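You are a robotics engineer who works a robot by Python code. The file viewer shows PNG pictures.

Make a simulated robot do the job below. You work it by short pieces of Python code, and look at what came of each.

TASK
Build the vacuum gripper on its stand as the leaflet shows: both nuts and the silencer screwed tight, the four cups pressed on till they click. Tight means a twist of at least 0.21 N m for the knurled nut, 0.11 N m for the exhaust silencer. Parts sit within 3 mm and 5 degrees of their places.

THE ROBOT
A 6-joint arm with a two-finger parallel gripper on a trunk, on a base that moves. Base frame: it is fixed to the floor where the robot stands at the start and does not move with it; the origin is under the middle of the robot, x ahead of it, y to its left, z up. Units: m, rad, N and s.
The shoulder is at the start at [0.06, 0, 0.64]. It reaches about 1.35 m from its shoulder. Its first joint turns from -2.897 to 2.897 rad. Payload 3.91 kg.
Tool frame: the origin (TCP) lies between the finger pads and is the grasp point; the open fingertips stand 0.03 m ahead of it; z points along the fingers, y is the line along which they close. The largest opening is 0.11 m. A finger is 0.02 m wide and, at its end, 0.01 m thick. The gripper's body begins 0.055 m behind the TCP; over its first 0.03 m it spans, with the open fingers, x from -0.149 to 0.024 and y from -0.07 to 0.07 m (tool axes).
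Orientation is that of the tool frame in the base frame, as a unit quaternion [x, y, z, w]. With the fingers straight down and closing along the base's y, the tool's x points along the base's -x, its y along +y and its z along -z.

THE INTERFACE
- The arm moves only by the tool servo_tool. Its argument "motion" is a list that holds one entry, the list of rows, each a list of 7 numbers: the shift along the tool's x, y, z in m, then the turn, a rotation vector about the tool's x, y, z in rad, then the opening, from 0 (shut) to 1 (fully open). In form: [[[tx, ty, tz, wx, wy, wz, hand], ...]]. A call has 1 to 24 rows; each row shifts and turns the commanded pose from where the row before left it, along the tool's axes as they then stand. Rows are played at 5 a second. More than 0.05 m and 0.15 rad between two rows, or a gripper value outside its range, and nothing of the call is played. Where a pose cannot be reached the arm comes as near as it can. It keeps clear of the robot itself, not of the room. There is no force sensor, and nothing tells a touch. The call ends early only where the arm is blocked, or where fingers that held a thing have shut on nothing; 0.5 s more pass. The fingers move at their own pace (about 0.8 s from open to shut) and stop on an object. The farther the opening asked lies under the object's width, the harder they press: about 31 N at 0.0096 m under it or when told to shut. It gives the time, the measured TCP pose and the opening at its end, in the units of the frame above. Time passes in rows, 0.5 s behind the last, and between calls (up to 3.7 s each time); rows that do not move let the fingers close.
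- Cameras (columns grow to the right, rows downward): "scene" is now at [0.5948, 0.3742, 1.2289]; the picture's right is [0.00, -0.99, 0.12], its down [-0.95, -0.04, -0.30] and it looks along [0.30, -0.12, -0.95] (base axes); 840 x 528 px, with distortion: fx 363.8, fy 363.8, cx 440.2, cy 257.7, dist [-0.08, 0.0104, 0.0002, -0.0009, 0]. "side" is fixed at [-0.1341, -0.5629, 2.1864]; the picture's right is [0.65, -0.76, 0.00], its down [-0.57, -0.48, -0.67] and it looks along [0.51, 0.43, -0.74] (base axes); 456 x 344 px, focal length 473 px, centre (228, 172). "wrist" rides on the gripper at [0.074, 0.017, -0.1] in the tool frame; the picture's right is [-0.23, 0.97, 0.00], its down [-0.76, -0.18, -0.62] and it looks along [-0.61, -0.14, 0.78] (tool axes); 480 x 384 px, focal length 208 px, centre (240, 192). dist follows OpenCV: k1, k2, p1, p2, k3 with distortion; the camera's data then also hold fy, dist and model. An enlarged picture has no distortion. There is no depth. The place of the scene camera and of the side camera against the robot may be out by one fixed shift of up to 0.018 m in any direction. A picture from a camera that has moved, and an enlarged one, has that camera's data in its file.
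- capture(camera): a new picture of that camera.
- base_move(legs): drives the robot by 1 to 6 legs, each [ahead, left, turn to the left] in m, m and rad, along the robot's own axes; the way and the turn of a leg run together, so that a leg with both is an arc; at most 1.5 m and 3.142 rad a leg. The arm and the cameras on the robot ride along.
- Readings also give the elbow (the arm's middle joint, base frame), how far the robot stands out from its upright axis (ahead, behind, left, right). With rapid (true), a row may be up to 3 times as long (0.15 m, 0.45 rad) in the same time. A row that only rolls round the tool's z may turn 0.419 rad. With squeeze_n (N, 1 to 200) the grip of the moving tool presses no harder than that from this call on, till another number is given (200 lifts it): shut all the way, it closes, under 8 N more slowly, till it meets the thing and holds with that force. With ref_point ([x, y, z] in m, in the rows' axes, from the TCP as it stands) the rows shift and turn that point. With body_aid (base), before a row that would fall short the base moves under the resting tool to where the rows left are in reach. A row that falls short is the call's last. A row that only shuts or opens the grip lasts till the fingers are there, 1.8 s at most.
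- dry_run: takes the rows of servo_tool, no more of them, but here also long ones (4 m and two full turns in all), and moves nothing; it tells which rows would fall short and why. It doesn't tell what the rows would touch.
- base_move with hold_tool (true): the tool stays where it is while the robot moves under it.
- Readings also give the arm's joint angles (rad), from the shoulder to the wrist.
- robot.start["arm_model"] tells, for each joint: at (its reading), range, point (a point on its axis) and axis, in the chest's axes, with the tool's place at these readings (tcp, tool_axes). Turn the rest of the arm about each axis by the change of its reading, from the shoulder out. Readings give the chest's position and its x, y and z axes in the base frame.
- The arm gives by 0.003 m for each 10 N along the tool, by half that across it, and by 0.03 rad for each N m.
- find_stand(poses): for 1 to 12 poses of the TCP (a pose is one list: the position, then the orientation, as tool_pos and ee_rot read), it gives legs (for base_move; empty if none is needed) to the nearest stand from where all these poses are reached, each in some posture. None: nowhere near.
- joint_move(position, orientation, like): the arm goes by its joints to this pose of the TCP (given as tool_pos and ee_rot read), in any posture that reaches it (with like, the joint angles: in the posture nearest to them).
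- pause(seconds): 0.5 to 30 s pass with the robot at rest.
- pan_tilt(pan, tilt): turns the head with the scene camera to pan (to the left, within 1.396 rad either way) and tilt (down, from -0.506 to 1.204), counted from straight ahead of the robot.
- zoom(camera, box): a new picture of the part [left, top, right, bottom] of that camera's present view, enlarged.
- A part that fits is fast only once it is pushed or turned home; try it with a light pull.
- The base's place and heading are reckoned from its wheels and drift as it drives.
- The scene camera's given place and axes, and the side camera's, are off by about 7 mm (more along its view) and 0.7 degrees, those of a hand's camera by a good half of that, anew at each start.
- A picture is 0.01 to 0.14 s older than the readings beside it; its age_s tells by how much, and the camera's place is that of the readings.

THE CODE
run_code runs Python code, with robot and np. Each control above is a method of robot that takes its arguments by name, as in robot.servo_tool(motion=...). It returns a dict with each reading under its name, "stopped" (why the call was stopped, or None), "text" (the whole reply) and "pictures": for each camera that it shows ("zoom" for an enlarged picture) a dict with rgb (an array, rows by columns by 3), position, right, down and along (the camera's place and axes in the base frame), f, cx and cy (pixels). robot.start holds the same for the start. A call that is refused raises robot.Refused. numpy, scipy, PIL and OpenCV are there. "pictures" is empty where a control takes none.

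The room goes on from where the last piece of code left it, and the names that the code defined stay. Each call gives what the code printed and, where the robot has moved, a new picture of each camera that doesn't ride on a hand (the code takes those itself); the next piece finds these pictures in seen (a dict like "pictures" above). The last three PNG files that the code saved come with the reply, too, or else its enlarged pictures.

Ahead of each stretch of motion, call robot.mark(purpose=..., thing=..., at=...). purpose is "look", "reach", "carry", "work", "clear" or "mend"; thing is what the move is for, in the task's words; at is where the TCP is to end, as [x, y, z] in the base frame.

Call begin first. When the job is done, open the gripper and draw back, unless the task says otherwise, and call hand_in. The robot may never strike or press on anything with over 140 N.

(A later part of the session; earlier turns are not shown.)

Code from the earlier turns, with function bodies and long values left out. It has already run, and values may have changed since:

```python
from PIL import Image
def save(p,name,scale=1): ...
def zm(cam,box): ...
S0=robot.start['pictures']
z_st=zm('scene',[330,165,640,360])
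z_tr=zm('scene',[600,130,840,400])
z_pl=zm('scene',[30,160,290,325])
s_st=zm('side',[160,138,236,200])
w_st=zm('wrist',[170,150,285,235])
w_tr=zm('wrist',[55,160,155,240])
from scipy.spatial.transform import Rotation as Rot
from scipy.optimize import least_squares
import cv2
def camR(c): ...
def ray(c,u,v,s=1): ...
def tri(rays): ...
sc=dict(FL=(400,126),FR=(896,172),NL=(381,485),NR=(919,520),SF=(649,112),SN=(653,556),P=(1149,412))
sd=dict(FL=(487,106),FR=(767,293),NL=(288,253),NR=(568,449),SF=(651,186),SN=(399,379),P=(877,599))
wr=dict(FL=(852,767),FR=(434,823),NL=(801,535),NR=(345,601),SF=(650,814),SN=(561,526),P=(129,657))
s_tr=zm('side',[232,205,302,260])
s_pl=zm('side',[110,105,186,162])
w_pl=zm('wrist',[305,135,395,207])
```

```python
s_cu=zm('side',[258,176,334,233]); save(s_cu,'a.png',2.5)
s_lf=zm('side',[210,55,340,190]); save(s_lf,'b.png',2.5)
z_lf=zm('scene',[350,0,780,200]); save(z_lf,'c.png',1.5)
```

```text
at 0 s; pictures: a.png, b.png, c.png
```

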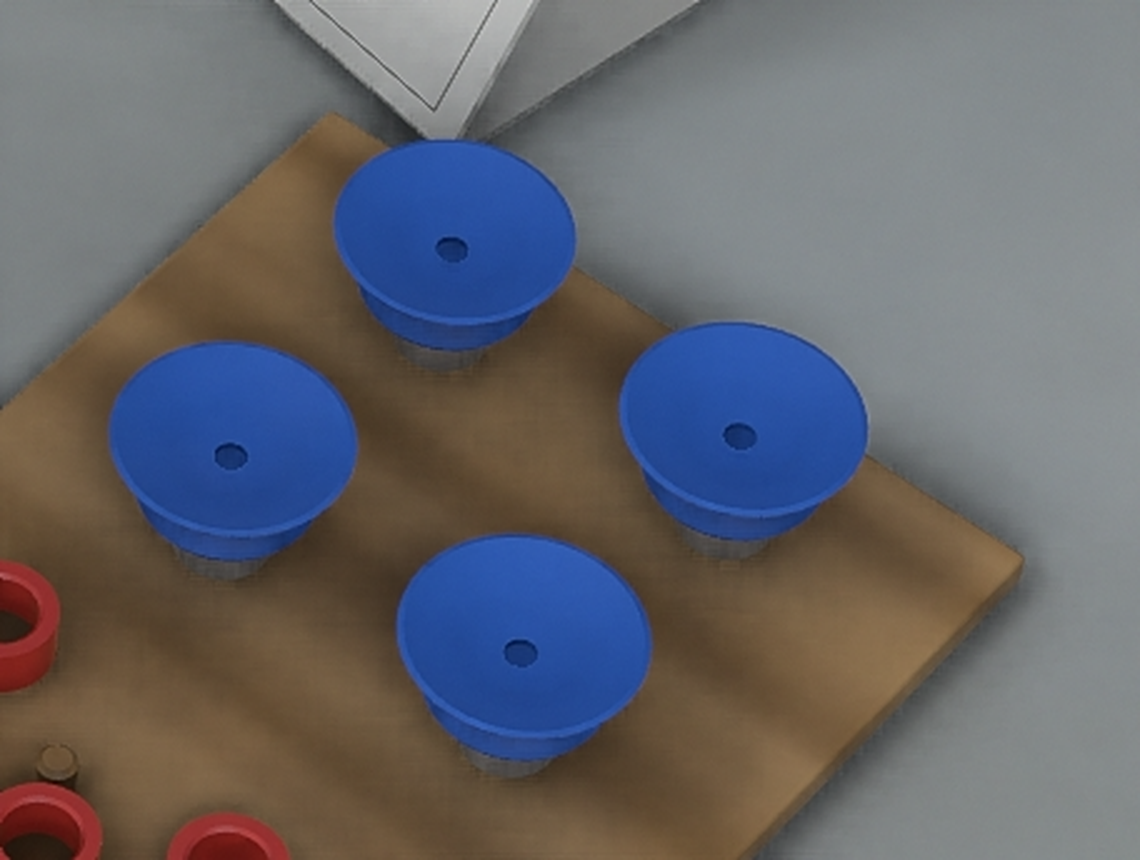

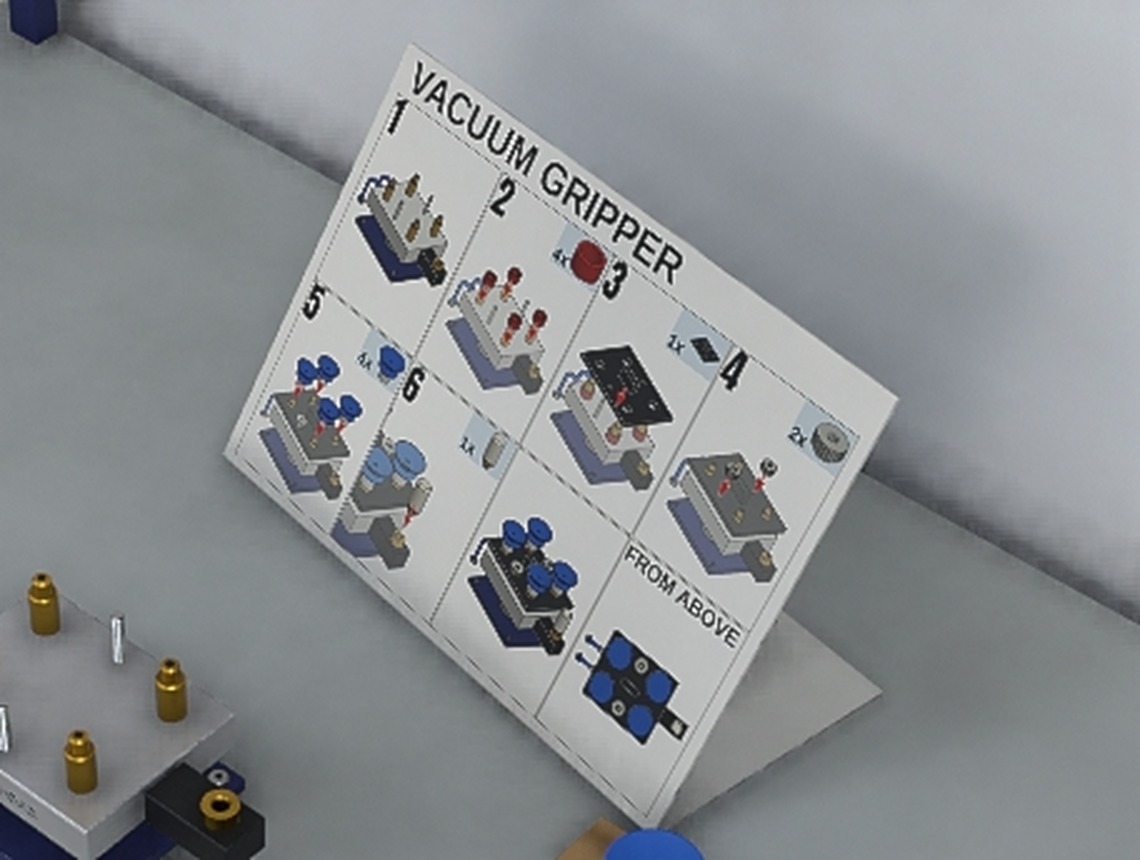

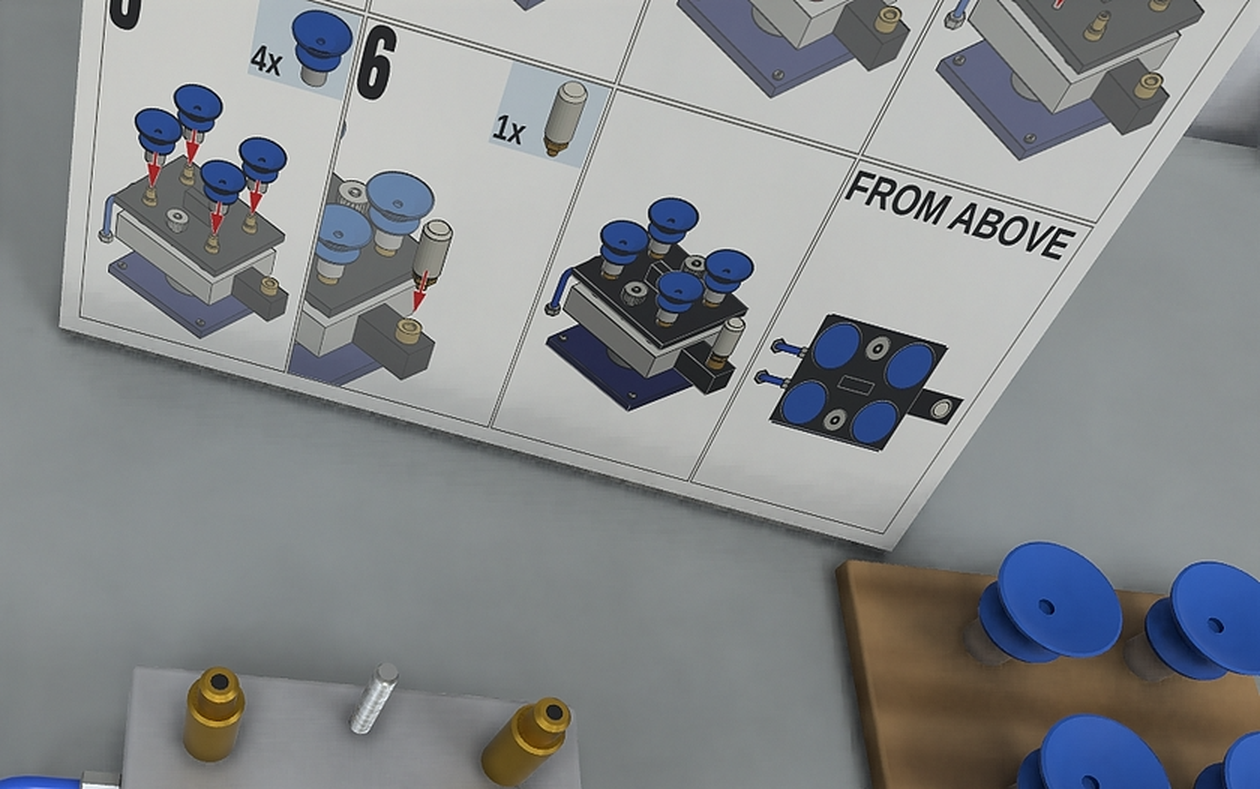

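```python
OBS=[]
def meta(c): return {k:c[k] for k in ('position','right','down','along','f','cx','cy')}
def add(cam,c,s,pts,pose=0,sig=0.7):
    for k,(u,v) in pts.items(): OBS.append(dict(cam=cam,c=meta(c),R=camR(c),u=u/s,v=v/s,k=k,pose=pose,sig=sig))
add('scene',z_st,1.5,sc);add('side',s_st,2.5,sd);add('wrist',w_st,2.5,wr)
add('side',s_st,2.5,dict(bNL=(223,524),bNR=(574,781),kNL=(168,362),kNR=(584,657),kFR=(907,400)))
add('wrist',w_st,2.5,dict(bNL=(840,201),bNR=(317,286)))
add('wrist',w_st,2.5,dict(kNL=(896,320),kNR=(232,425)),sig=1.5)
add('scene',z_st,1.5,dict(kNL=(230,639),kNR=(961,679),kFR=(928,162)),sig=2)
add('scene',z_tr,1.5,dict(N1=(727,562),N2=(861,656),R1=(703,452),R2=(829,562),R3=(894,512),R4=(991,557),SIL=(1149,663),pg1=(662,502),pg2=(770,509),C1=(709,134),C2=(875,152),C3=(752,308),C4=(929,324),tNL=(625,722),tNR=(1083,739),tFL=(513,88)))
add('side',s_tr,2.5,dict(N1=(293,296),N2=(367,521),R1=(429,174),R2=(470,408),R3=(668,441),R4=(770,596),SIL=(632,598),pg1=(317,214),pg2=(489,335)))
add('wrist',w_tr,2.5,dict(N1=(533,326),N2=(815,410),R2=(637,445),R3=(553,533),R4=(358,508),SIL=(146,486),pg1=(940,459),pg2=(751,489),C4=(629,819),tNL=(878,117),tNR=(53,262)))
add('side',s_cu,2.5,dict(C1=(452,249),C2=(740,435),C3=(231,456),C4=(521,653),tFL=(330,112)))
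add('scene',z_pl,1.5,dict(hFL=(431,212),hFR=(923,252),hNL=(312,531),hNR=(842,563),hSF=(693,192),hSN=(567,593),cFL=(320,77),cFR=(1099,147),cNL=(76,668),cNR=(973,715)))
add('side',s_pl,2.5,dict(hFL=(489,281),hFR=(741,453),hNR=(534,596),hSF=(641,347),hSN=(378,523),cFL=(497,175),cFR=(906,452),cNR=(529,717),cNL=(119,418)))
add('wrist',w_pl,2.5,dict(hNL=(879,347),cNL=(1108,168),cFR=(106,876)))
add('scene',z_pl,1.5,dict(gFL=(468,314),gFR=(695,331),gNL=(448,373),gNR=(677,390)),sig=2)
add('side',s_pl,2.5,dict(gFL=(469,336),gFR=(572,407),gNL=(433,358),gNR=(538,431)),sig=1.5)
add('scene',z_lf,1.5,dict(LBL=(80,318),LBR=(884,532),Lm1=(859,157),Lm2=(615,87),Lb2=(492,428),Lb3=(691,482),LmR=(1095,223)),sig=1)
add('side',s_lf,2.5,dict(LBL=(236,454),LBR=(646,815),Lm1=(630,538),Lm2=(518,446),Lb2=(431,623),Lb3=(536,717),LmR=(747,632)),sig=1)
POSE_T={0:np.array(robot.start['tool_pos'])}
CAL=dict(wrist=np.zeros(6),scene=np.zeros(6),side=np.zeros(6),shs=np.zeros(3),shd=np.zeros(3))
PT={}
def bundle(verbose=True,ps=0.0004,rs=0.001,extra=None):
    global CAL,PT,PD
    names=sorted({o['k'] for o in OBS}); 
    names=[k for k in names if len({(o['cam'],o['pose']) for o in OBS if o['k']==k})>=2]
    obs=[o for o in OBS if o['k'] in names]
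    for k in names:
        if k not in PT: PT[k]=tri([ray(o['c'],o['u'],o['v']) for o in obs if o['k']==k])[0]
    poses=sorted({o['pose'] for o in obs if o['cam']!='side'})
    n0=24+6*len(poses)
    x0=np.concatenate([CAL['wrist'],CAL['scene'],CAL['side'],CAL['shs'],CAL['shd'],np.zeros(6*len(poses))]+[PT[k] for k in names])
    ci=np.array([['wrist','scene','side'].index(o['cam']) for o in obs]); ki=np.array([names.index(o['k']) for o in obs])
    pi=np.array([poses.index(o['pose']) if o['cam']!='side' else len(poses) for o in obs])
    Rn=np.array([o['R'] for o in obs]);Pn=np.array([o['c']['position'] for o in obs]);F=np.array([o['c']['f'] for o in obs])
    T=np.array([POSE_T[o['pose']] for o in obs])
    UV=np.array([[o['u']-o['c']['cx'],o['v']-o['c']['cy']] for o in obs]);SG=np.array([o['sig'] for o in obs])
    pri=np.concatenate([[.0025,.0025,.004],[.005]*3,[.005,.005,.008],[.009]*3,[.005,.005,.008],[.009]*3,[.01]*3,[.01]*3]+[[ps]*3+[rs]*3]*len(poses))
    def rp(x):
        C=x[:18].reshape(3,6);sh=np.array([np.zeros(3),x[18:21],x[21:24]]);D=np.vstack([x[24:n0].reshape(-1,6),np.zeros(6)]);X=x[n0:].reshape(-1,3)
        Y=Rot.from_rotvec(D[pi,3:]).inv().apply(X[ki]-T-D[pi,:3])+T
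        q=np.einsum('nji,nj->ni',Rn,Y-Pn-sh[ci])-C[ci,:3]
        q=Rot.from_rotvec(C[ci,3:]).inv().apply(q)
        return (q[:,:2]/q[:,2:]*F[:,None]-UV),X
    def res(x):
        e,X=rp(x); ex=[]
        if extra: ex=extra(dict(zip(names,X)),x)
        e=(e/SG[:,None]).ravel(); e=np.sign(e)*np.sqrt(2*4*(np.sqrt(1+e*e/4)-1))
        return np.concatenate([e,x[:n0]/pri,ex])
    s=least_squares(res,x0,x_scale=0.001); x=s.x
    CAL=dict(wrist=x[:6],scene=x[6:12],side=x[12:18],shs=x[18:21],shd=x[21:24])
    PD=dict(zip(poses,x[24:n0].reshape(-1,6)))
    e,X=rp(x); PT.update(zip(names,X))
    sd_=np.sqrt(np.diag(np.linalg.inv(s.jac.T@s.jac)))
    print('cost',s.cost,'n',len(obs),'rms px',np.sqrt((e**2).mean()))
    for i,k in enumerate(CAL): 
        j=[0,6,12,18,21][i]; print(k,(CAL[k]*1000).round(1),'+-',(sd_[j:j+len(CAL[k])]*1000).round(1))
    for o,ee in zip(obs,e):
        if np.abs(ee).max()>3*o['sig']: print('  out',o['cam'],o['pose'],o['k'],ee.round(1))
    if verbose:
        for i,k in enumerate(names): print(k,PT[k],(sd_[n0+3*i:n0+3*i+3]*1000).round(1))
def level(X,x):
    ex=[]
    for g in (['FL','FR','NL','NR'],['SF','SN'],['C1','C2','C3','C4'],['R1','R2','R3','R4'],['N1','N2'],['hFL','hFR','hNL','hNR','hSF','hSN','cFL','cFR','cNL','cNR'],['tNL','tNR','tFL'],['LBL','LBR','Lb2','Lb3']):
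        z=np.array([X[k][2] for k in g if k in X]); ex+=list((z-z.mean())/0.0002)
    return np.array(ex)
bundle(extra=level)
```

```text
cost 836.8316720168336 n 118 rms px 10.699104409598576
wrist [-0.  -0.1 -4.7  0.9 -2.5 -3.2] +- [2.4 2.4 3.7 2.8 2.9 3.2]
scene [ 0.4 -1.4 14.2  4.2 -2.3  2.8] +- [4.5 4.5 6.5 2.4 2.3 3.6]
side [ 1.3 -0.6  3.3 -0.3  3.1  6.7] +- [4.6 4.6 7.8 2.3 3.1 3.3]
shs [ 12.1  -3.9 -19.1] +- [5.5 5.  6.5]
shd [ 7.4 -0.5 -2.2] +- [6.8 8.2 7.8]
  out wrist 0 N1 [111.3  32. ]
  out wrist 0 N2 [-111.7  -33.2]
C1 [ 0.845  -0.0293  0.8684] [5.6 4.8 5.6]
C2 [ 0.8419 -0.1138  0.8684] [5.7 5.4 5.6]
C3 [ 0.7605 -0.0257  0.8684] [5.  4.7 5.6]
C4 [ 0.757  -0.1104  0.8684] [5.1 5.3 5.6]
FL [0.747  0.3458 0.9415] [4.7 3.  5. ]
FR [0.7428 0.2424 0.9415] [4.7 3.2 5. ]
LBL [0.9863 0.4032 0.8381] [6.7 3.6 5.9]
LBR [0.9024 0.0124 0.8381] [6.1 4.8 5.9]
Lb2 [0.9443 0.2071 0.8381] [6.3 3.8 5.9]
Lb3 [0.9227 0.1092 0.8381] [6.2 4.2 5.9]
Lm1 [0.9865 0.0962 0.9513] [6.7 4.4 5.2]
Lm2 [1.008  0.1945 0.951 ] [6.9 4.  5.2]
LmR [ 0.965  -0.0003  0.9523] [6.5 4.9 5.2]
N1 [ 0.6553 -0.0012  0.8515] [4.4 4.4 5.7]
N2 [ 0.6204 -0.0493  0.8515] [4.2 4.7 5.7]
NL [0.6734 0.3487 0.9415] [4.3 2.9 5. ]
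NR [0.6693 0.2454 0.9415] [4.2 3.1 5. ]
P [0.7033 0.1712 0.9071] [4.5 3.4 5.3]
R1 [ 0.7019 -0.0034  0.8508] [4.6 4.5 5.7]
R2 [ 0.6571 -0.0488  0.8508] [4.4 4.8 5.7]
R3 [ 0.678  -0.0868  0.8507] [4.6 5.1 5.7]
R4 [ 0.6598 -0.1272  0.8507] [4.5 5.4 5.7]
SF [0.7549 0.2937 0.9386] [4.8 3.1 5.1]
SIL [ 0.6169 -0.1192  0.8924] [4.3 5.2 5.4]
SN [0.6617 0.2973 0.9385] [4.2 2.9 5.1]
bNL [0.6532 0.3652 0.84  ] [4.2 2.9 5.8]
bNR [0.6476 0.2301 0.84  ] [4.2 3.1 5.8]
cFL [0.801  0.6845 0.8583] [5.4 4.3 5.7]
cFR [0.7944 0.5163 0.8583] [5.2 3.4 5.7]
cNL [0.6663 0.6897 0.8584] [4.5 4.2 5.7]
cNR [0.6597 0.5211 0.8583] [4.3 3.2 5.7]
gFL [0.7377 0.6242 0.8774] [5.4 5.8 7.7]
gFR [0.7353 0.5799 0.8789] [5.3 4.9 7.3]
gNL [0.7237 0.6225 0.88  ] [5.2 5.4 7.2]
gNR [0.7217 0.5793 0.8805] [5.1 4.7 7. ]
hFL [0.769  0.6533 0.8583] [5.1 4.1 5.7]
hFR [0.7651 0.5501 0.8583] [5.  3.5 5.7]
hNL [0.6955 0.656  0.8583] [4.6 4.  5.7]
hNR [0.6916 0.553  0.8583] [4.5 3.4 5.7]
hSF [0.7772 0.6014 0.8583] [5.1 3.8 5.7]
hSN [0.6837 0.6049 0.8583] [4.5 3.7 5.7]
kFR [0.7659 0.2143 0.9011] [4.9 3.4 5.4]
kNL [0.6505 0.3761 0.8995] [4.2 2.9 5.4]
kNR [0.6442 0.22   0.9008] [4.1 3.2 5.3]
pg1 [0.6821 0.0126 0.8428] [4.5 4.4 5.8]
pg2 [ 0.6801 -0.0372  0.8433] [4.5 4.7 5.8]
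tFL [0.8861 0.033  0.836 ] [5.9 4.5 5.9]
tNL [0.595  0.0459 0.8359] [4.  4.1 5.9]
tNR [ 0.5872 -0.1623  0.836 ] [4.2 5.7 5.9]
at 0 s; pictures: none, as the robot has not moved
```

```python
for o in OBS:
    if o['cam']=='wrist' and o['k'] in('N1','N2'): o['k']={'N1':'N2','N2':'N1'}[o['k']]
bundle(extra=level,verbose=False)
def fix(c,cam,pose=None):
    R=camR(c);C=CAL[cam];p=np.array(c['position'])+R@C[:3]+dict(wrist=0,scene=CAL['shs'],side=CAL['shd'])[cam]
    R=R@Rot.from_rotvec(C[3:]).as_matrix()
    if pose is not None and cam!='side' and pose in PD:
        D=PD[pose];Rd=Rot.from_rotvec(D[3:]).as_matrix();T=POSE_T[pose]
        p=Rd@(p-T)+T+D[:3];R=Rd@R
    d=dict(c);d.update(position=p,right=R[:,0],down=R[:,1],along=R[:,2]);return d
def proj(c,X):
    q=(np.asarray(X)-c['position'])@camR(c); xy=q[...,:2]/q[...,2:]
    if 'dist' in c:
        k1,k2,p1,p2,k3=c['dist'];x,y=xy[...,0],xy[...,1];r2=x*x+y*y;g=1+k1*r2+k2*r2*r2
        xy=np.stack([x*g+2*p1*x*y+p2*(r2+2*x*x),y*g+p1*(r2+2*y*y)+2*p2*x*y],-1)
    return xy*c['f']+[c['cx'],c['cy']]
def onz(c,u,v,z,s=1):
    o,d=ray(c,u,v,s);return o+d*(z-o[2])/d[2]
def circ(p,r,n=72):
    t=np.linspace(0,2*np.pi,n,endpoint=False);return np.asarray(p)+r*np.stack([np.cos(t),np.sin(t),0*t],1)
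def overlay(c,curves,name,s=2,col=(0,255,0),gam=1):
    im=cv2.resize(np.asarray(c['rgb']).astype(np.uint8),None,fx=s,fy=s,interpolation=cv2.INTER_CUBIC)
    if gam!=1: im=(255*(im/255.)**gam).astype(np.uint8)
    for cu in curves:
        for u,v in np.atleast_2d(proj(c,cu))*s:
            if abs(u)<1e4 and abs(v)<1e4: cv2.circle(im,(int((u-.5)*16),int((v-.5)*16)),14,col,-1,cv2.LINE_AA,4)
    if name: Image.fromarray(im).save(name)
    return im
c=fix(s_tr,'side')
print('spacer OD',np.linalg.norm(onz(c,366,176,PT['R1'][2],2.5)-onz(c,493,178,PT['R1'][2],2.5)),'ID',np.linalg.norm(onz(c,386,176,PT['R1'][2],2.5)-onz(c,472,178,PT['R1'][2],2.5)))
print('nut OD',np.linalg.norm(onz(c,229,296,PT['N1'][2],2.5)-onz(c,359,298,PT['N1'][2],2.5)))
print('sil OD',np.linalg.norm(onz(c,570,606,PT['SIL'][2],2.5)-onz(c,693,612,PT['SIL'][2],2.5)))
print('cup OD',np.linalg.norm(onz(c,843,203,.875,2.5)-onz(c,1110,211,.875,2.5)))
c=fix(s_st,'side')
print('stem OD',np.linalg.norm(onz(c,536,490,.93,2.5)-onz(c,606,490,.93,2.5)),np.linalg.norm(onz(c,545,458,.94,2.5)-onz(c,592,458,.94,2.5)),'stud',np.linalg.norm(onz(c,385,385,.94,2.5)-onz(c,415,385,.94,2.5)))
c=fix(s_lf,'side');n=np.cross(PT['LBL']-PT['LBR'],PT['LmR']-PT['LBR']);n/=np.linalg.norm(n)
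LF=[]
for uv in [(412,42),(899,399),(655,835),(222,455)]:
    o,d=ray(c,*uv,2.5);LF.append(o+d*((PT['LBR']-o)@n)/(d@n));print('leaf',LF[-1])
for k in ('FL','NR','P','R1','N1','N2','SIL','C1','tNL','cFL','kNR'):print(k,PT[k])
a=zm('scene',[470,0,580,70]); save(a,'a.png',1.5)
a=zm('scene',[690,195,830,283]); save(a,'b.png',1.5); z_cu=a
a=zm('scene',[735,320,840,390]); save(a,'c.png',1.5); z_si=a
```

```text
cost 22.402079669883587 n 118 rms px 0.32059149104071866
wrist [-0.  -0.1 -4.7  1.2 -2.7 -3.2] +- [2.4 2.4 3.7 2.8 2.9 3.2]
scene [ 0.4 -1.4 14.2  3.9 -2.2  2.7] +- [4.5 4.5 6.5 2.4 2.3 3.6]
side [ 1.3 -0.6  3.3 -0.4  3.1  6.7] +- [4.6 4.6 7.8 2.3 3.1 3.3]
shs [ 12.   -3.9 -19.1] +- [5.5 5.  6.5]
shd [ 7.4 -0.5 -2.2] +- [6.7 8.2 7.7]
spacer OD 0.028379785099530937 ID 0.01921485401652975
nut OD 0.028658098334309205
sil OD 0.025360809653059754
cup OD 0.05823804965987101
stem OD 0.017964031342797015 0.012018040741435362 stud 0.0077502505449136
leaf [1.1278 0.3763 1.0954]
leaf [ 1.0396 -0.0294  1.0933]
leaf [0.897  0.0023 0.8326]
leaf [0.9846 0.4125 0.8318]
FL [0.7469 0.3457 0.9413]
NR [0.6692 0.2453 0.9413]
P [0.7032 0.1711 0.907 ]
R1 [ 0.7018 -0.0035  0.8508]
N1 [ 0.6561 -0.0009  0.8515]
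N2 [ 0.6197 -0.0498  0.8515]
SIL [ 0.6168 -0.1193  0.8924]
C1 [ 0.8449 -0.0294  0.8684]
tNL [0.5949 0.0458 0.8358]
cFL [0.8009 0.6845 0.8581]
kNR [0.6441 0.2199 0.9007]
at 0 s; pictures: a.png, b.png, c.png
```

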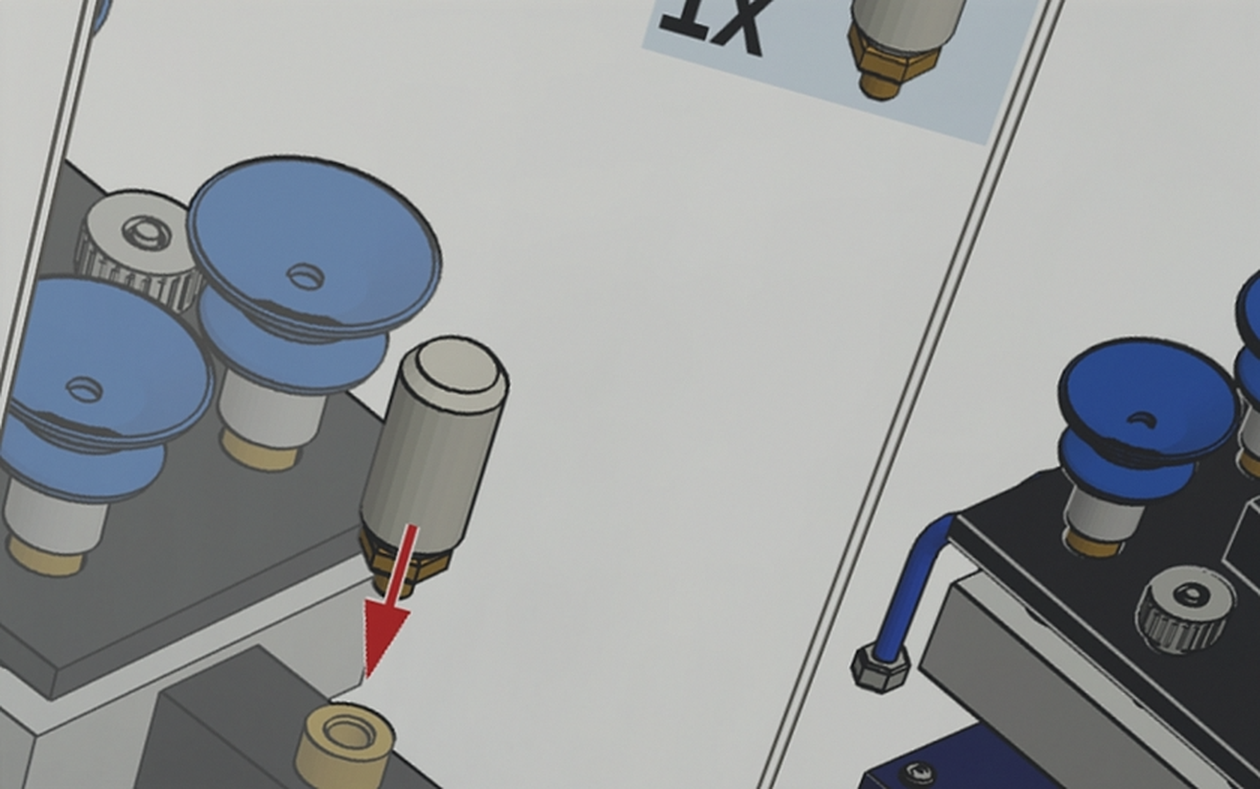

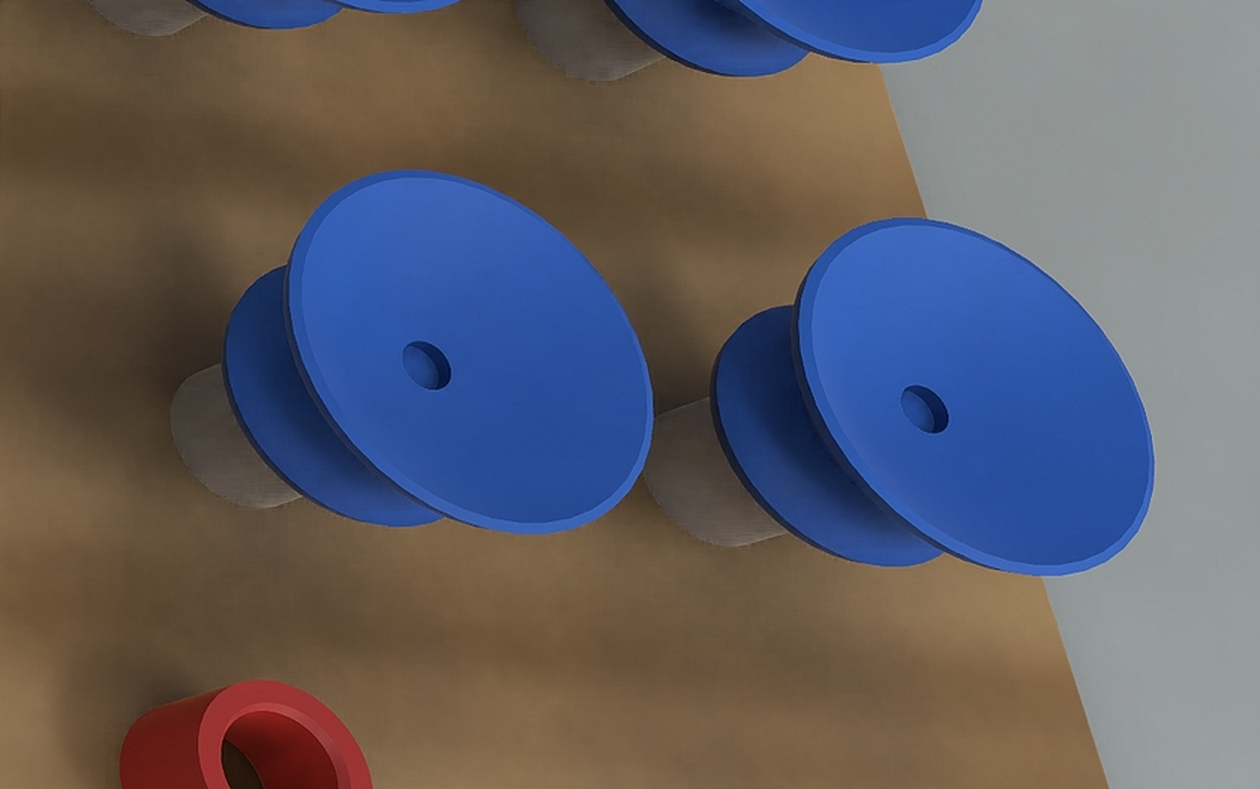

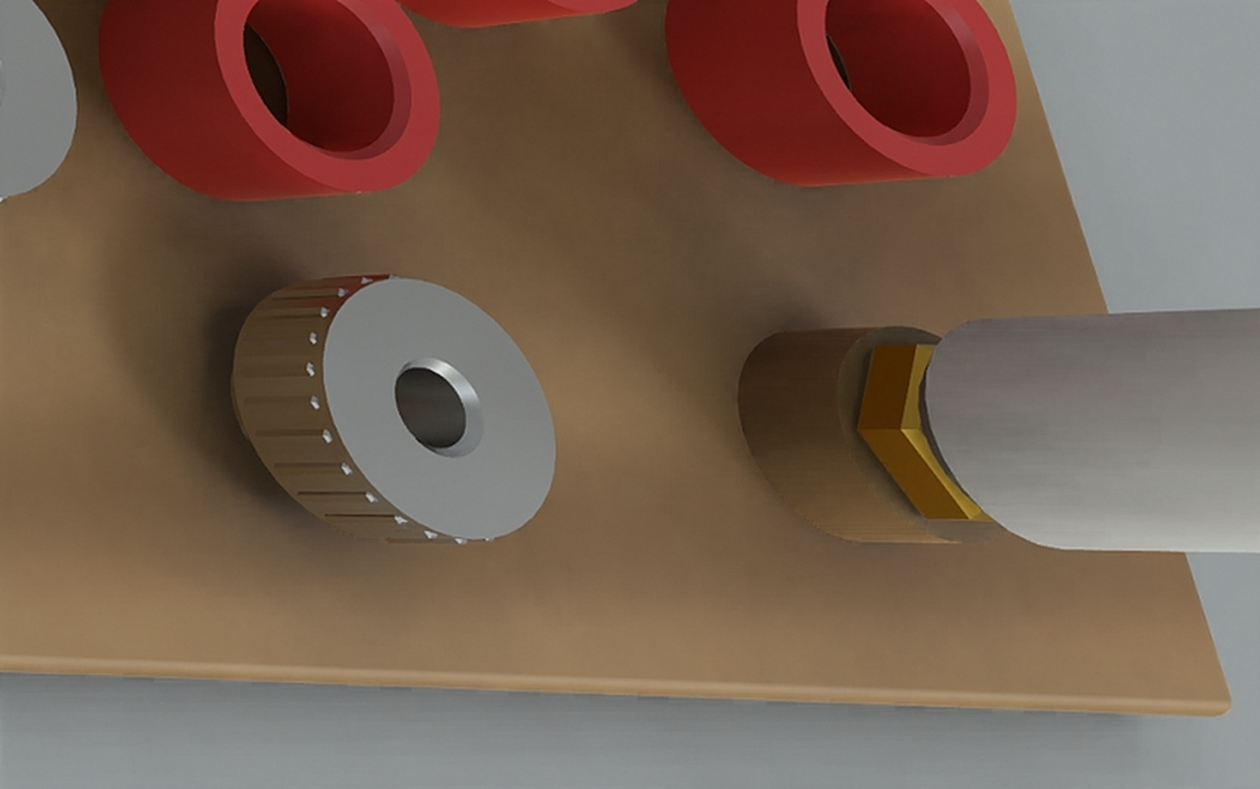

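```python
s_hd=zm('side',[95,65,175,150]); c=fix(s_hd,'side')
T0=np.array(robot.start['tool_pos']);R0=Rot.from_quat(robot.start['ee_rot']).as_matrix()
tl=lambda q:T0+np.asarray(q)@R0.T
cs=[tl([[x,y,z] for x in(-.01,.01) for y in(-.055,-.065) for z in (.03,0)]),S0['scene']['position'],fix(S0['scene'],'scene')['position'],tl([[x,0,z] for x in np.arange(-.16,-.03,.02) for z in (-.055,-.1,-.15)])]
overlay(c,cs,'a.png',2.5)
w_f=zm('wrist',[70,110,420,290]); c=fix(w_f,'wrist')
overlay(c,[tl([[x,y,z] for x in(-.01,.01) for y in(-.055,.055) for z in np.arange(-.05,.031,.01)])],'b.png',2.5)
print(R0.T@(S0['wrist']['position']-T0),R0.T@(S0['scene']['position']-T0),R0.T@(fix(S0['scene'],'scene')['position']-T0))
```

```text
[ 0.0736  0.0167 -0.0992] [-0.1443 -0.0123 -0.0273] [-0.1621 -0.0183  0.0048]
at 0 s; pictures: a.png, b.png
```

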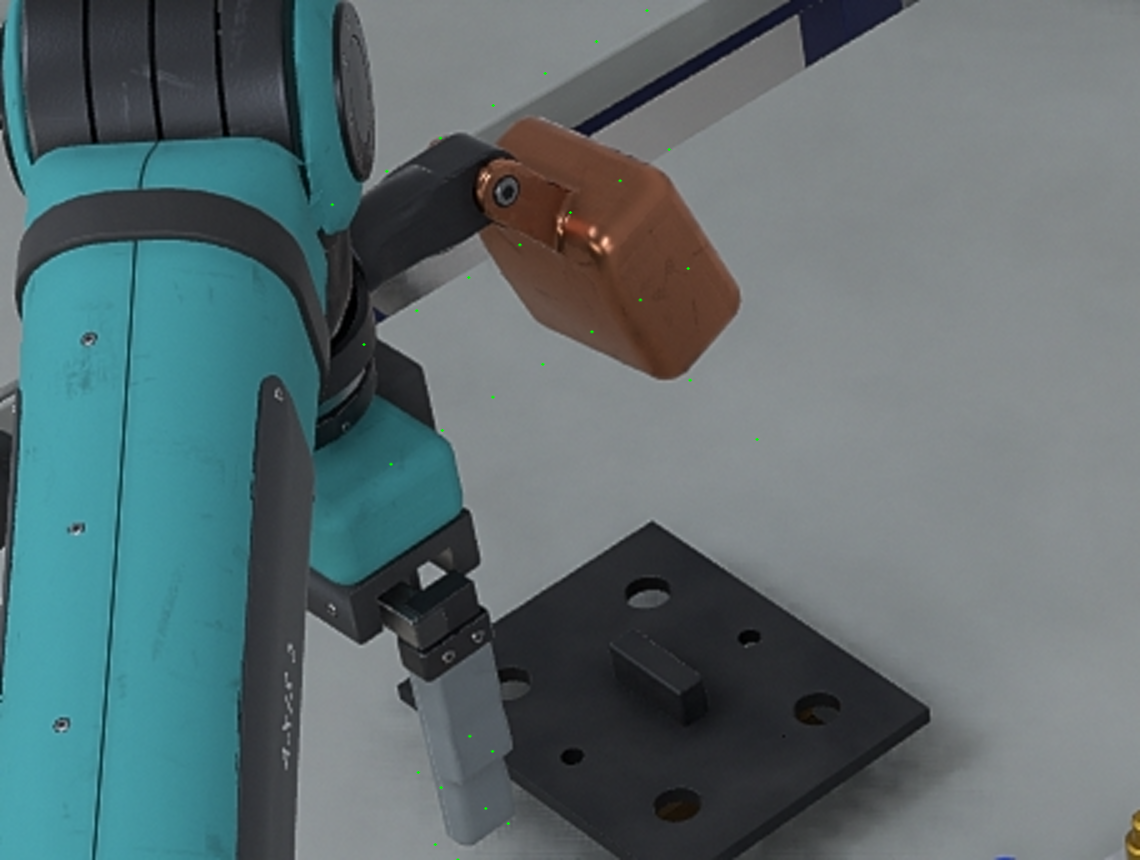

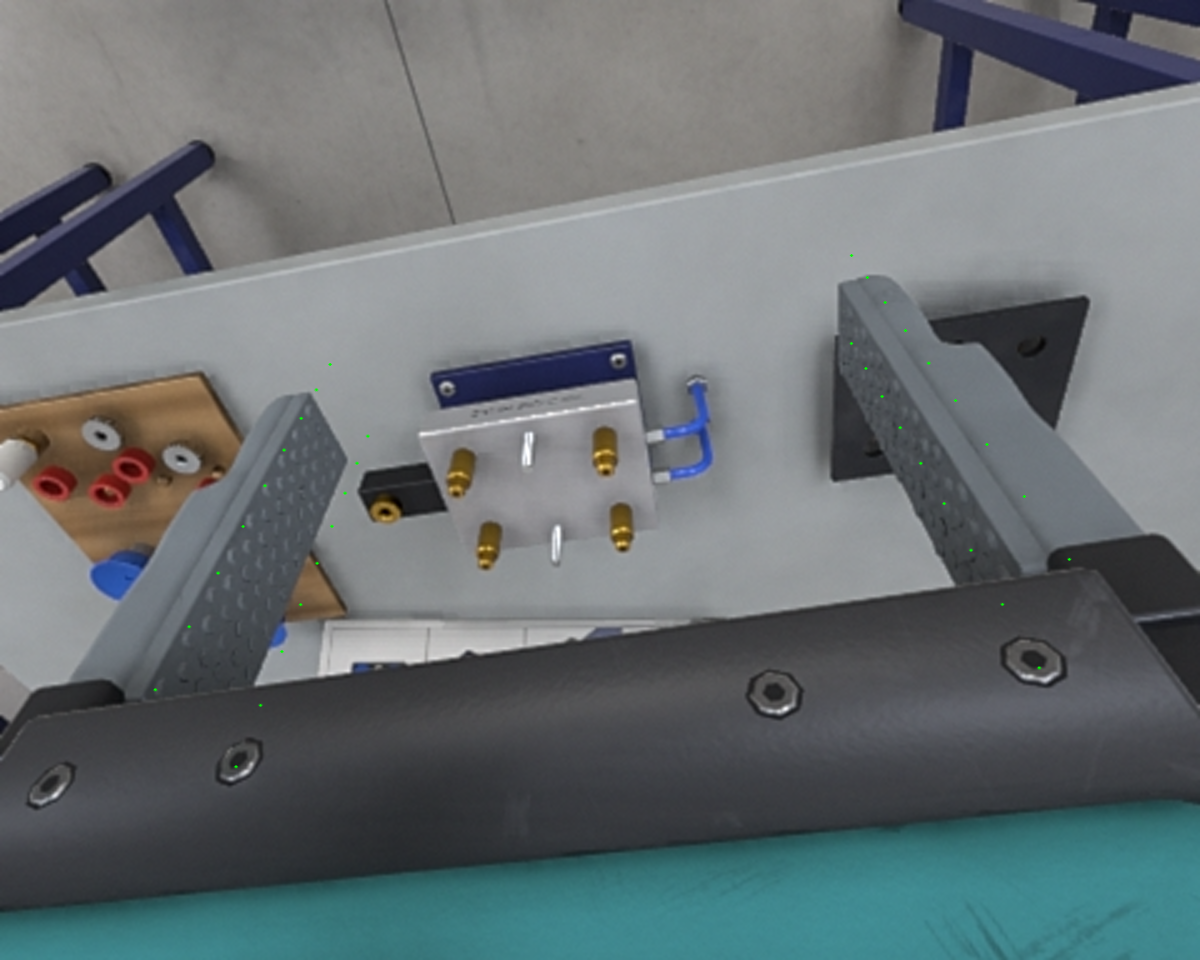

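```python
w_fl=zm('wrist',[80,168,200,264]); w_fr=zm('wrist',[295,135,415,231])
overlay(w_fl,[],'a.png',2.5,gam=0.7);overlay(w_fr,[],'b.png',2.5,gam=0.7)
s_f=zm('side',[100,105,160,155]); overlay(s_f,[],'c.png',2.5,gam=0.7)
```

```text
at 0 s; pictures: a.png, b.png, c.png
```

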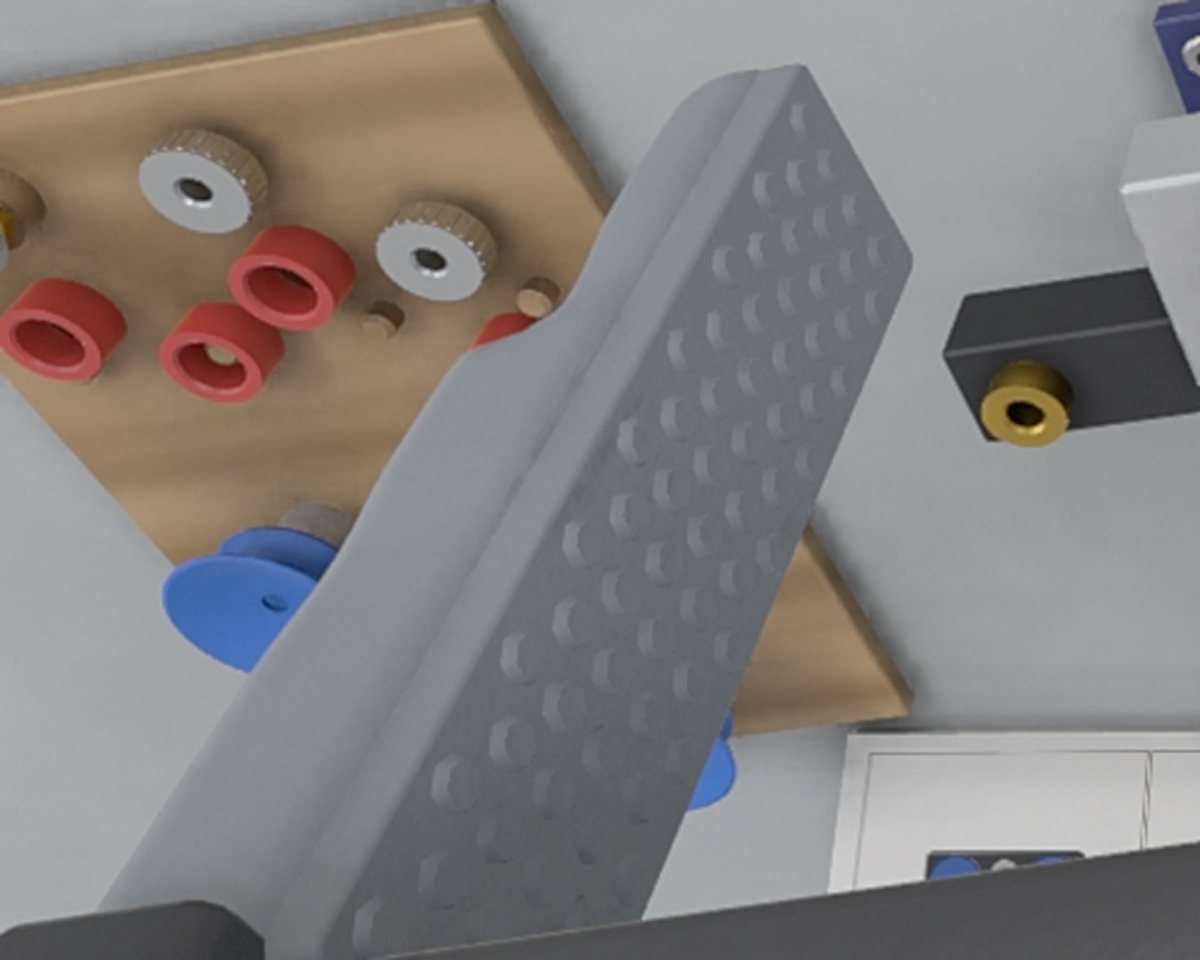

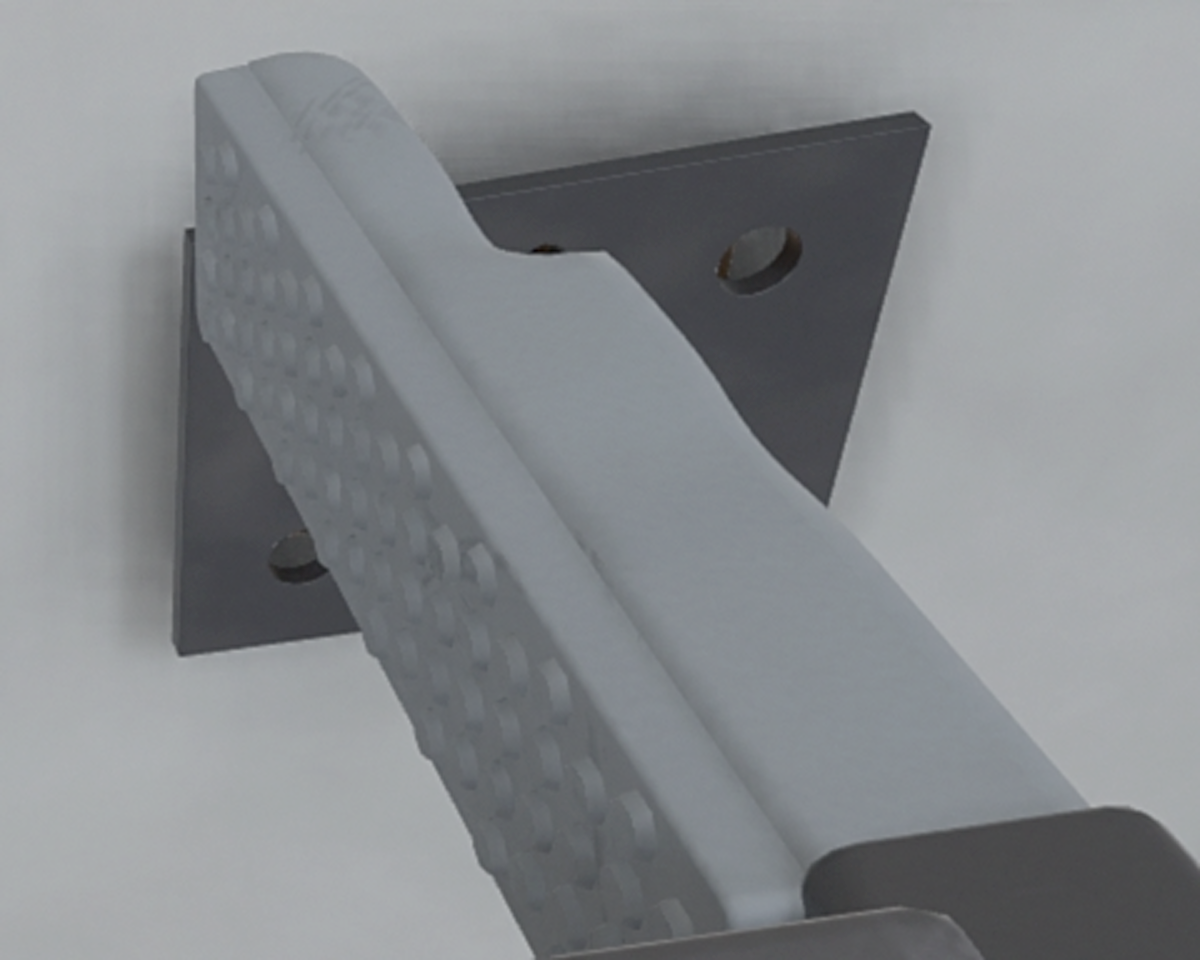

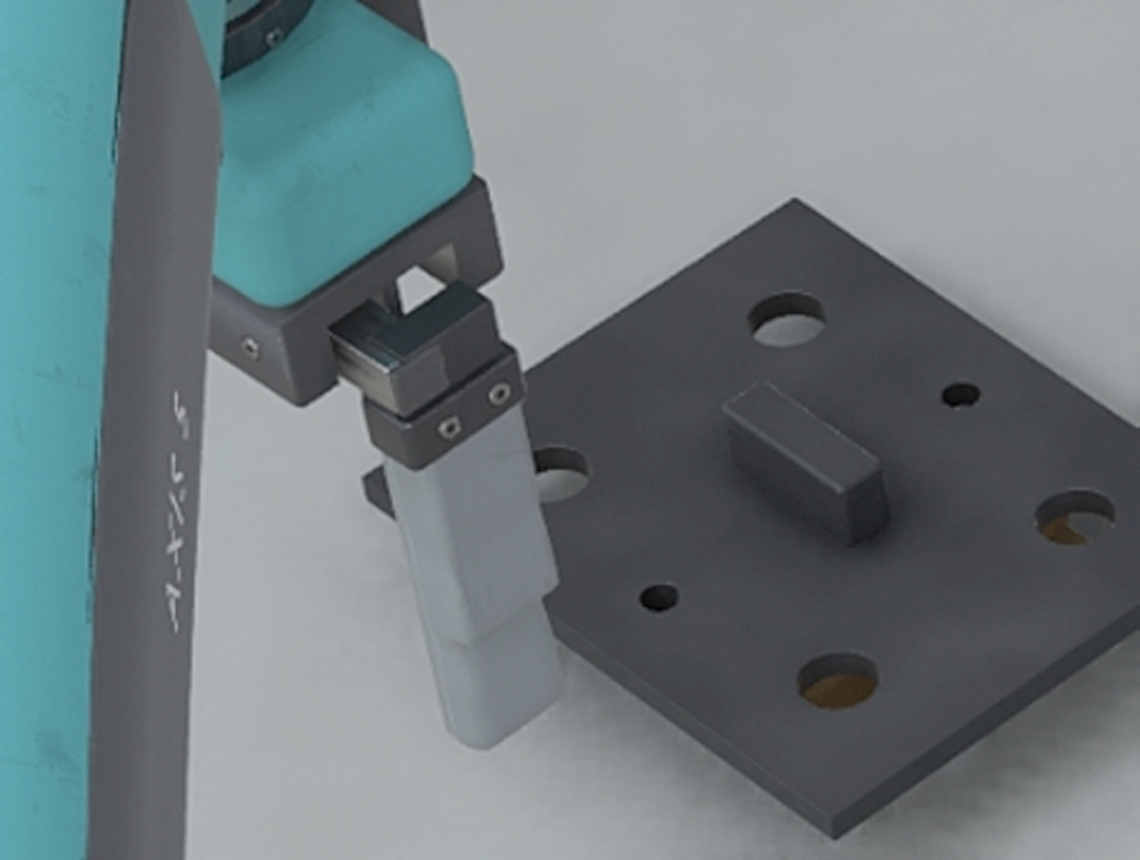

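```python
Rw_t=R0.T@camR(S0['wrist']); Pw_t=R0.T@(S0['wrist']['position']-T0)
def wproj(C,q,c):
    p=Rot.from_rotvec(C[3:]).inv().apply((np.asarray(q)-Pw_t)@Rw_t-C[:3]); return p[...,:2]/p[...,2:]*c['f']+[c['cx'],c['cy']]
FING=[(meta(w_fl),-1,.1101,(802,62),(915,259),(325,940),(642,915),2.5),(meta(w_fr),1,.1101,(195,76),(198,335),(725,895),(535,955),2.5)]
def fing_res(C,dy=.0003,hw=.01,zt=.03):
    r=[]
    for c,sg,w,a,b,ea,eb,s in FING:
        y=sg*(w/2+dy)
        for x,p,e in ((hw,a,ea),(-hw,b,eb)):
            u=wproj(C,[x,y,zt],c);u2=wproj(C,[x,y,-.03],c)
            if p: r+=list(u-np.array(p)/s)
            d=(u2-u)/np.linalg.norm(u2-u)
            if e: v=np.array(e)/s-u; r.append(d[0]*v[1]-d[1]*v[0])
    return np.array(r)/1.5
s=least_squares(lambda C:np.r_[fing_res(C),C/[.01,.01,.01,.02,.02,.02]],np.zeros(6),x_scale=.001);print(s.x*1000,s.fun.round(1))
bundle(extra=lambda X,x:np.r_[level(X,x),fing_res(x[:6])],verbose=False)
for k in ('FL','NR','P','R1','N1','N2','SIL','C1','tNL','cFL','kNR'):print(k,PT[k])
print(fing_res(CAL['wrist']).round(1))
```

```text
[ 2.0983 -5.7248 -2.9348  2.7254  6.3259 -5.7167] [-0.3 -1.2 -1.1  0.   1.3  1.8  0.5  0.7  0.4 -0.2 -1.1 -1.1  0.2 -0.6 -0.3  0.1  0.3 -0.3]
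cost 33.50324732816806 n 118 rms px 0.3197337654563061
wrist [ 2.8 -5.7 -2.8  2.7  1.1 -4.6] +- [0.3 0.4 0.3 2.2 2.2 1.6]
scene [-0.7 -0.8 15.9  3.6 -5.1  0.4] +- [4.5 4.5 6.3 2.2 1.8 2.1]
side [ 1.6  0.1  3.8  0.1 -0.2  5.5] +- [4.6 4.5 7.8 2.1 2.6 2.1]
shs [ 10.5  -0.1 -22.9] +- [5.  4.5 6.1]
shd [ 6.9 -2.6 -4.7] +- [6.2 8.  7.5]
FL [0.7457 0.3511 0.9346]
NR [0.668  0.2501 0.9345]
P [0.7023 0.1758 0.8999]
R1 [0.7014 0.0007 0.8431]
N1 [0.6555 0.0032 0.8439]
N2 [ 0.6191 -0.046   0.8439]
SIL [ 0.6165 -0.1158  0.8848]
C1 [ 0.8451 -0.0249  0.8607]
tNL [0.594  0.0497 0.8282]
cFL [0.7989 0.6915 0.8514]
kNR [0.6428 0.2246 0.8937]
[ 0.1 -0.9 -1.5  0.6  1.5  1.8  0.7  0.1 -0.1  0.4 -1.5 -1.1]
at 0 s; pictures: none, as the robot has not moved
```

```python
def Rz(a): return Rot.from_rotvec([0,0,a]).as_matrix()
RD=np.diag([-1.,1,-1])
def Rt(psi): return Rz(psi)@RD
def clr(p,psi,w,obst,th=.011):
    m=9
    for q,r in obst:
        l=Rz(-psi)[:2,:2]@(np.asarray(q)[:2]-p[:2]); dx=max(abs(l[0])-.01,0); dy=max(w/2-abs(l[1]),abs(l[1])-w/2-th,0)
        m=min(m,np.hypot(dx,dy)-r)
    return m
pg4=PT['pg1']+3*(PT['pg2']-PT['pg1'])
rad=dict(R1=.014,R2=.014,R3=.014,R4=.014,N1=.0145,N2=.0145,SIL=.013+.005,C1=.029,C2=.029,C3=.029+.005,C4=.029+.005,pg1=.005,pg2=.005)
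left=dict(rad)
for k in ['R1','R3','R2','R4','N1','N2']:
    left.pop(k); ob=[(PT[j],r) for j,r in left.items()]+[(pg4,.005)]
    print(k,PT[k],[(a,round(1000*clr(PT[k],np.radians(a),.038,ob))) for a in range(-90,91,10)])
CMD=dict(p=T0.copy(),R=R0.copy(),h=1.0)
def rows_for(poses,cmd):
    rows=[];p,R=cmd['p'],cmd['R']
    for q,Q,h in poses:
        rows.append([float(v) for v in np.r_[R.T@(q-p),Rot.from_matrix(R.T@Q).as_rotvec(),np.clip(h,0,1)]]);p,R=q,Q
    return rows
for tgt,ps in ((PT['SF']+[0,0,.02],(0,2.0,3.2)),(PT['SF']+[0,0,.02],(0,-1.5,-2.5)),(PT['SN']+[0,0,.02],(0,2.0,3.2)),(PT['SN']+[0,0,.02],(0,-1.5,-2.5))):
    print(robot.dry_run(motion=[rows_for([(tgt,Rt(a),1) for a in ps],CMD)])['text'])
```

```text
R1 [0.7014 0.0007 0.8431] [(-90, -3), (-80, -1), (-70, 0), (-60, 3), (-50, 4), (-40, 5), (-30, 5), (-20, 4), (-10, 4), (0, 5), (10, 2), (20, -2), (30, -5), (40, -5), (50, -5), (60, -5), (70, -5), (80, -3), (90, -3)]
R3 [ 0.6777 -0.083   0.843 ] [(-90, 14), (-80, 13), (-70, 8), (-60, 3), (-50, 0), (-40, -1), (-30, 0), (-20, 0), (-10, -1), (0, -1), (10, -2), (20, -1), (30, -1), (40, -1), (50, -2), (60, 0), (70, 5), (80, 10), (90, 14)]
R2 [ 0.6566 -0.045   0.8431] [(-90, -7), (-80, -7), (-70, -9), (-60, -6), (-50, -5), (-40, -5), (-30, -1), (-20, 2), (-10, 3), (0, 4), (10, 3), (20, 2), (30, 3), (40, 5), (50, 0), (60, -5), (70, -8), (80, -8), (90, -7)]
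R4 [ 0.6595 -0.1236  0.843 ] [(-90, -5), (-80, -6), (-70, -4), (-60, 1), (-50, 6), (-40, 10), (-30, 14), (-20, 13), (-10, 10), (0, 6), (10, 3), (20, 0), (30, -2), (40, -4), (50, -5), (60, -6), (70, -5), (80, -4), (90, -5)]
N1 [0.6555 0.0032 0.8439] [(-90, -1), (-80, -5), (-70, -5), (-60, -5), (-50, -5), (-40, -4), (-30, 1), (-20, 5), (-10, 8), (0, 10), (10, 7), (20, 7), (30, 9), (40, 8), (50, 7), (60, 8), (70, 7), (80, 3), (90, -1)]
N2 [ 0.6191 -0.046   0.8439] [(-90, 26), (-80, 27), (-70, 26), (-60, 25), (-50, 26), (-40, 23), (-30, 21), (-20, 20), (-10, 21), (0, 22), (10, 21), (20, 20), (30, 22), (40, 25), (50, 29), (60, 30), (70, 27), (80, 25), (90, 26)]
every row is in reach
every row is in reach
every row is in reach
every row is in reach
at 0 s; pictures: scene, side
```

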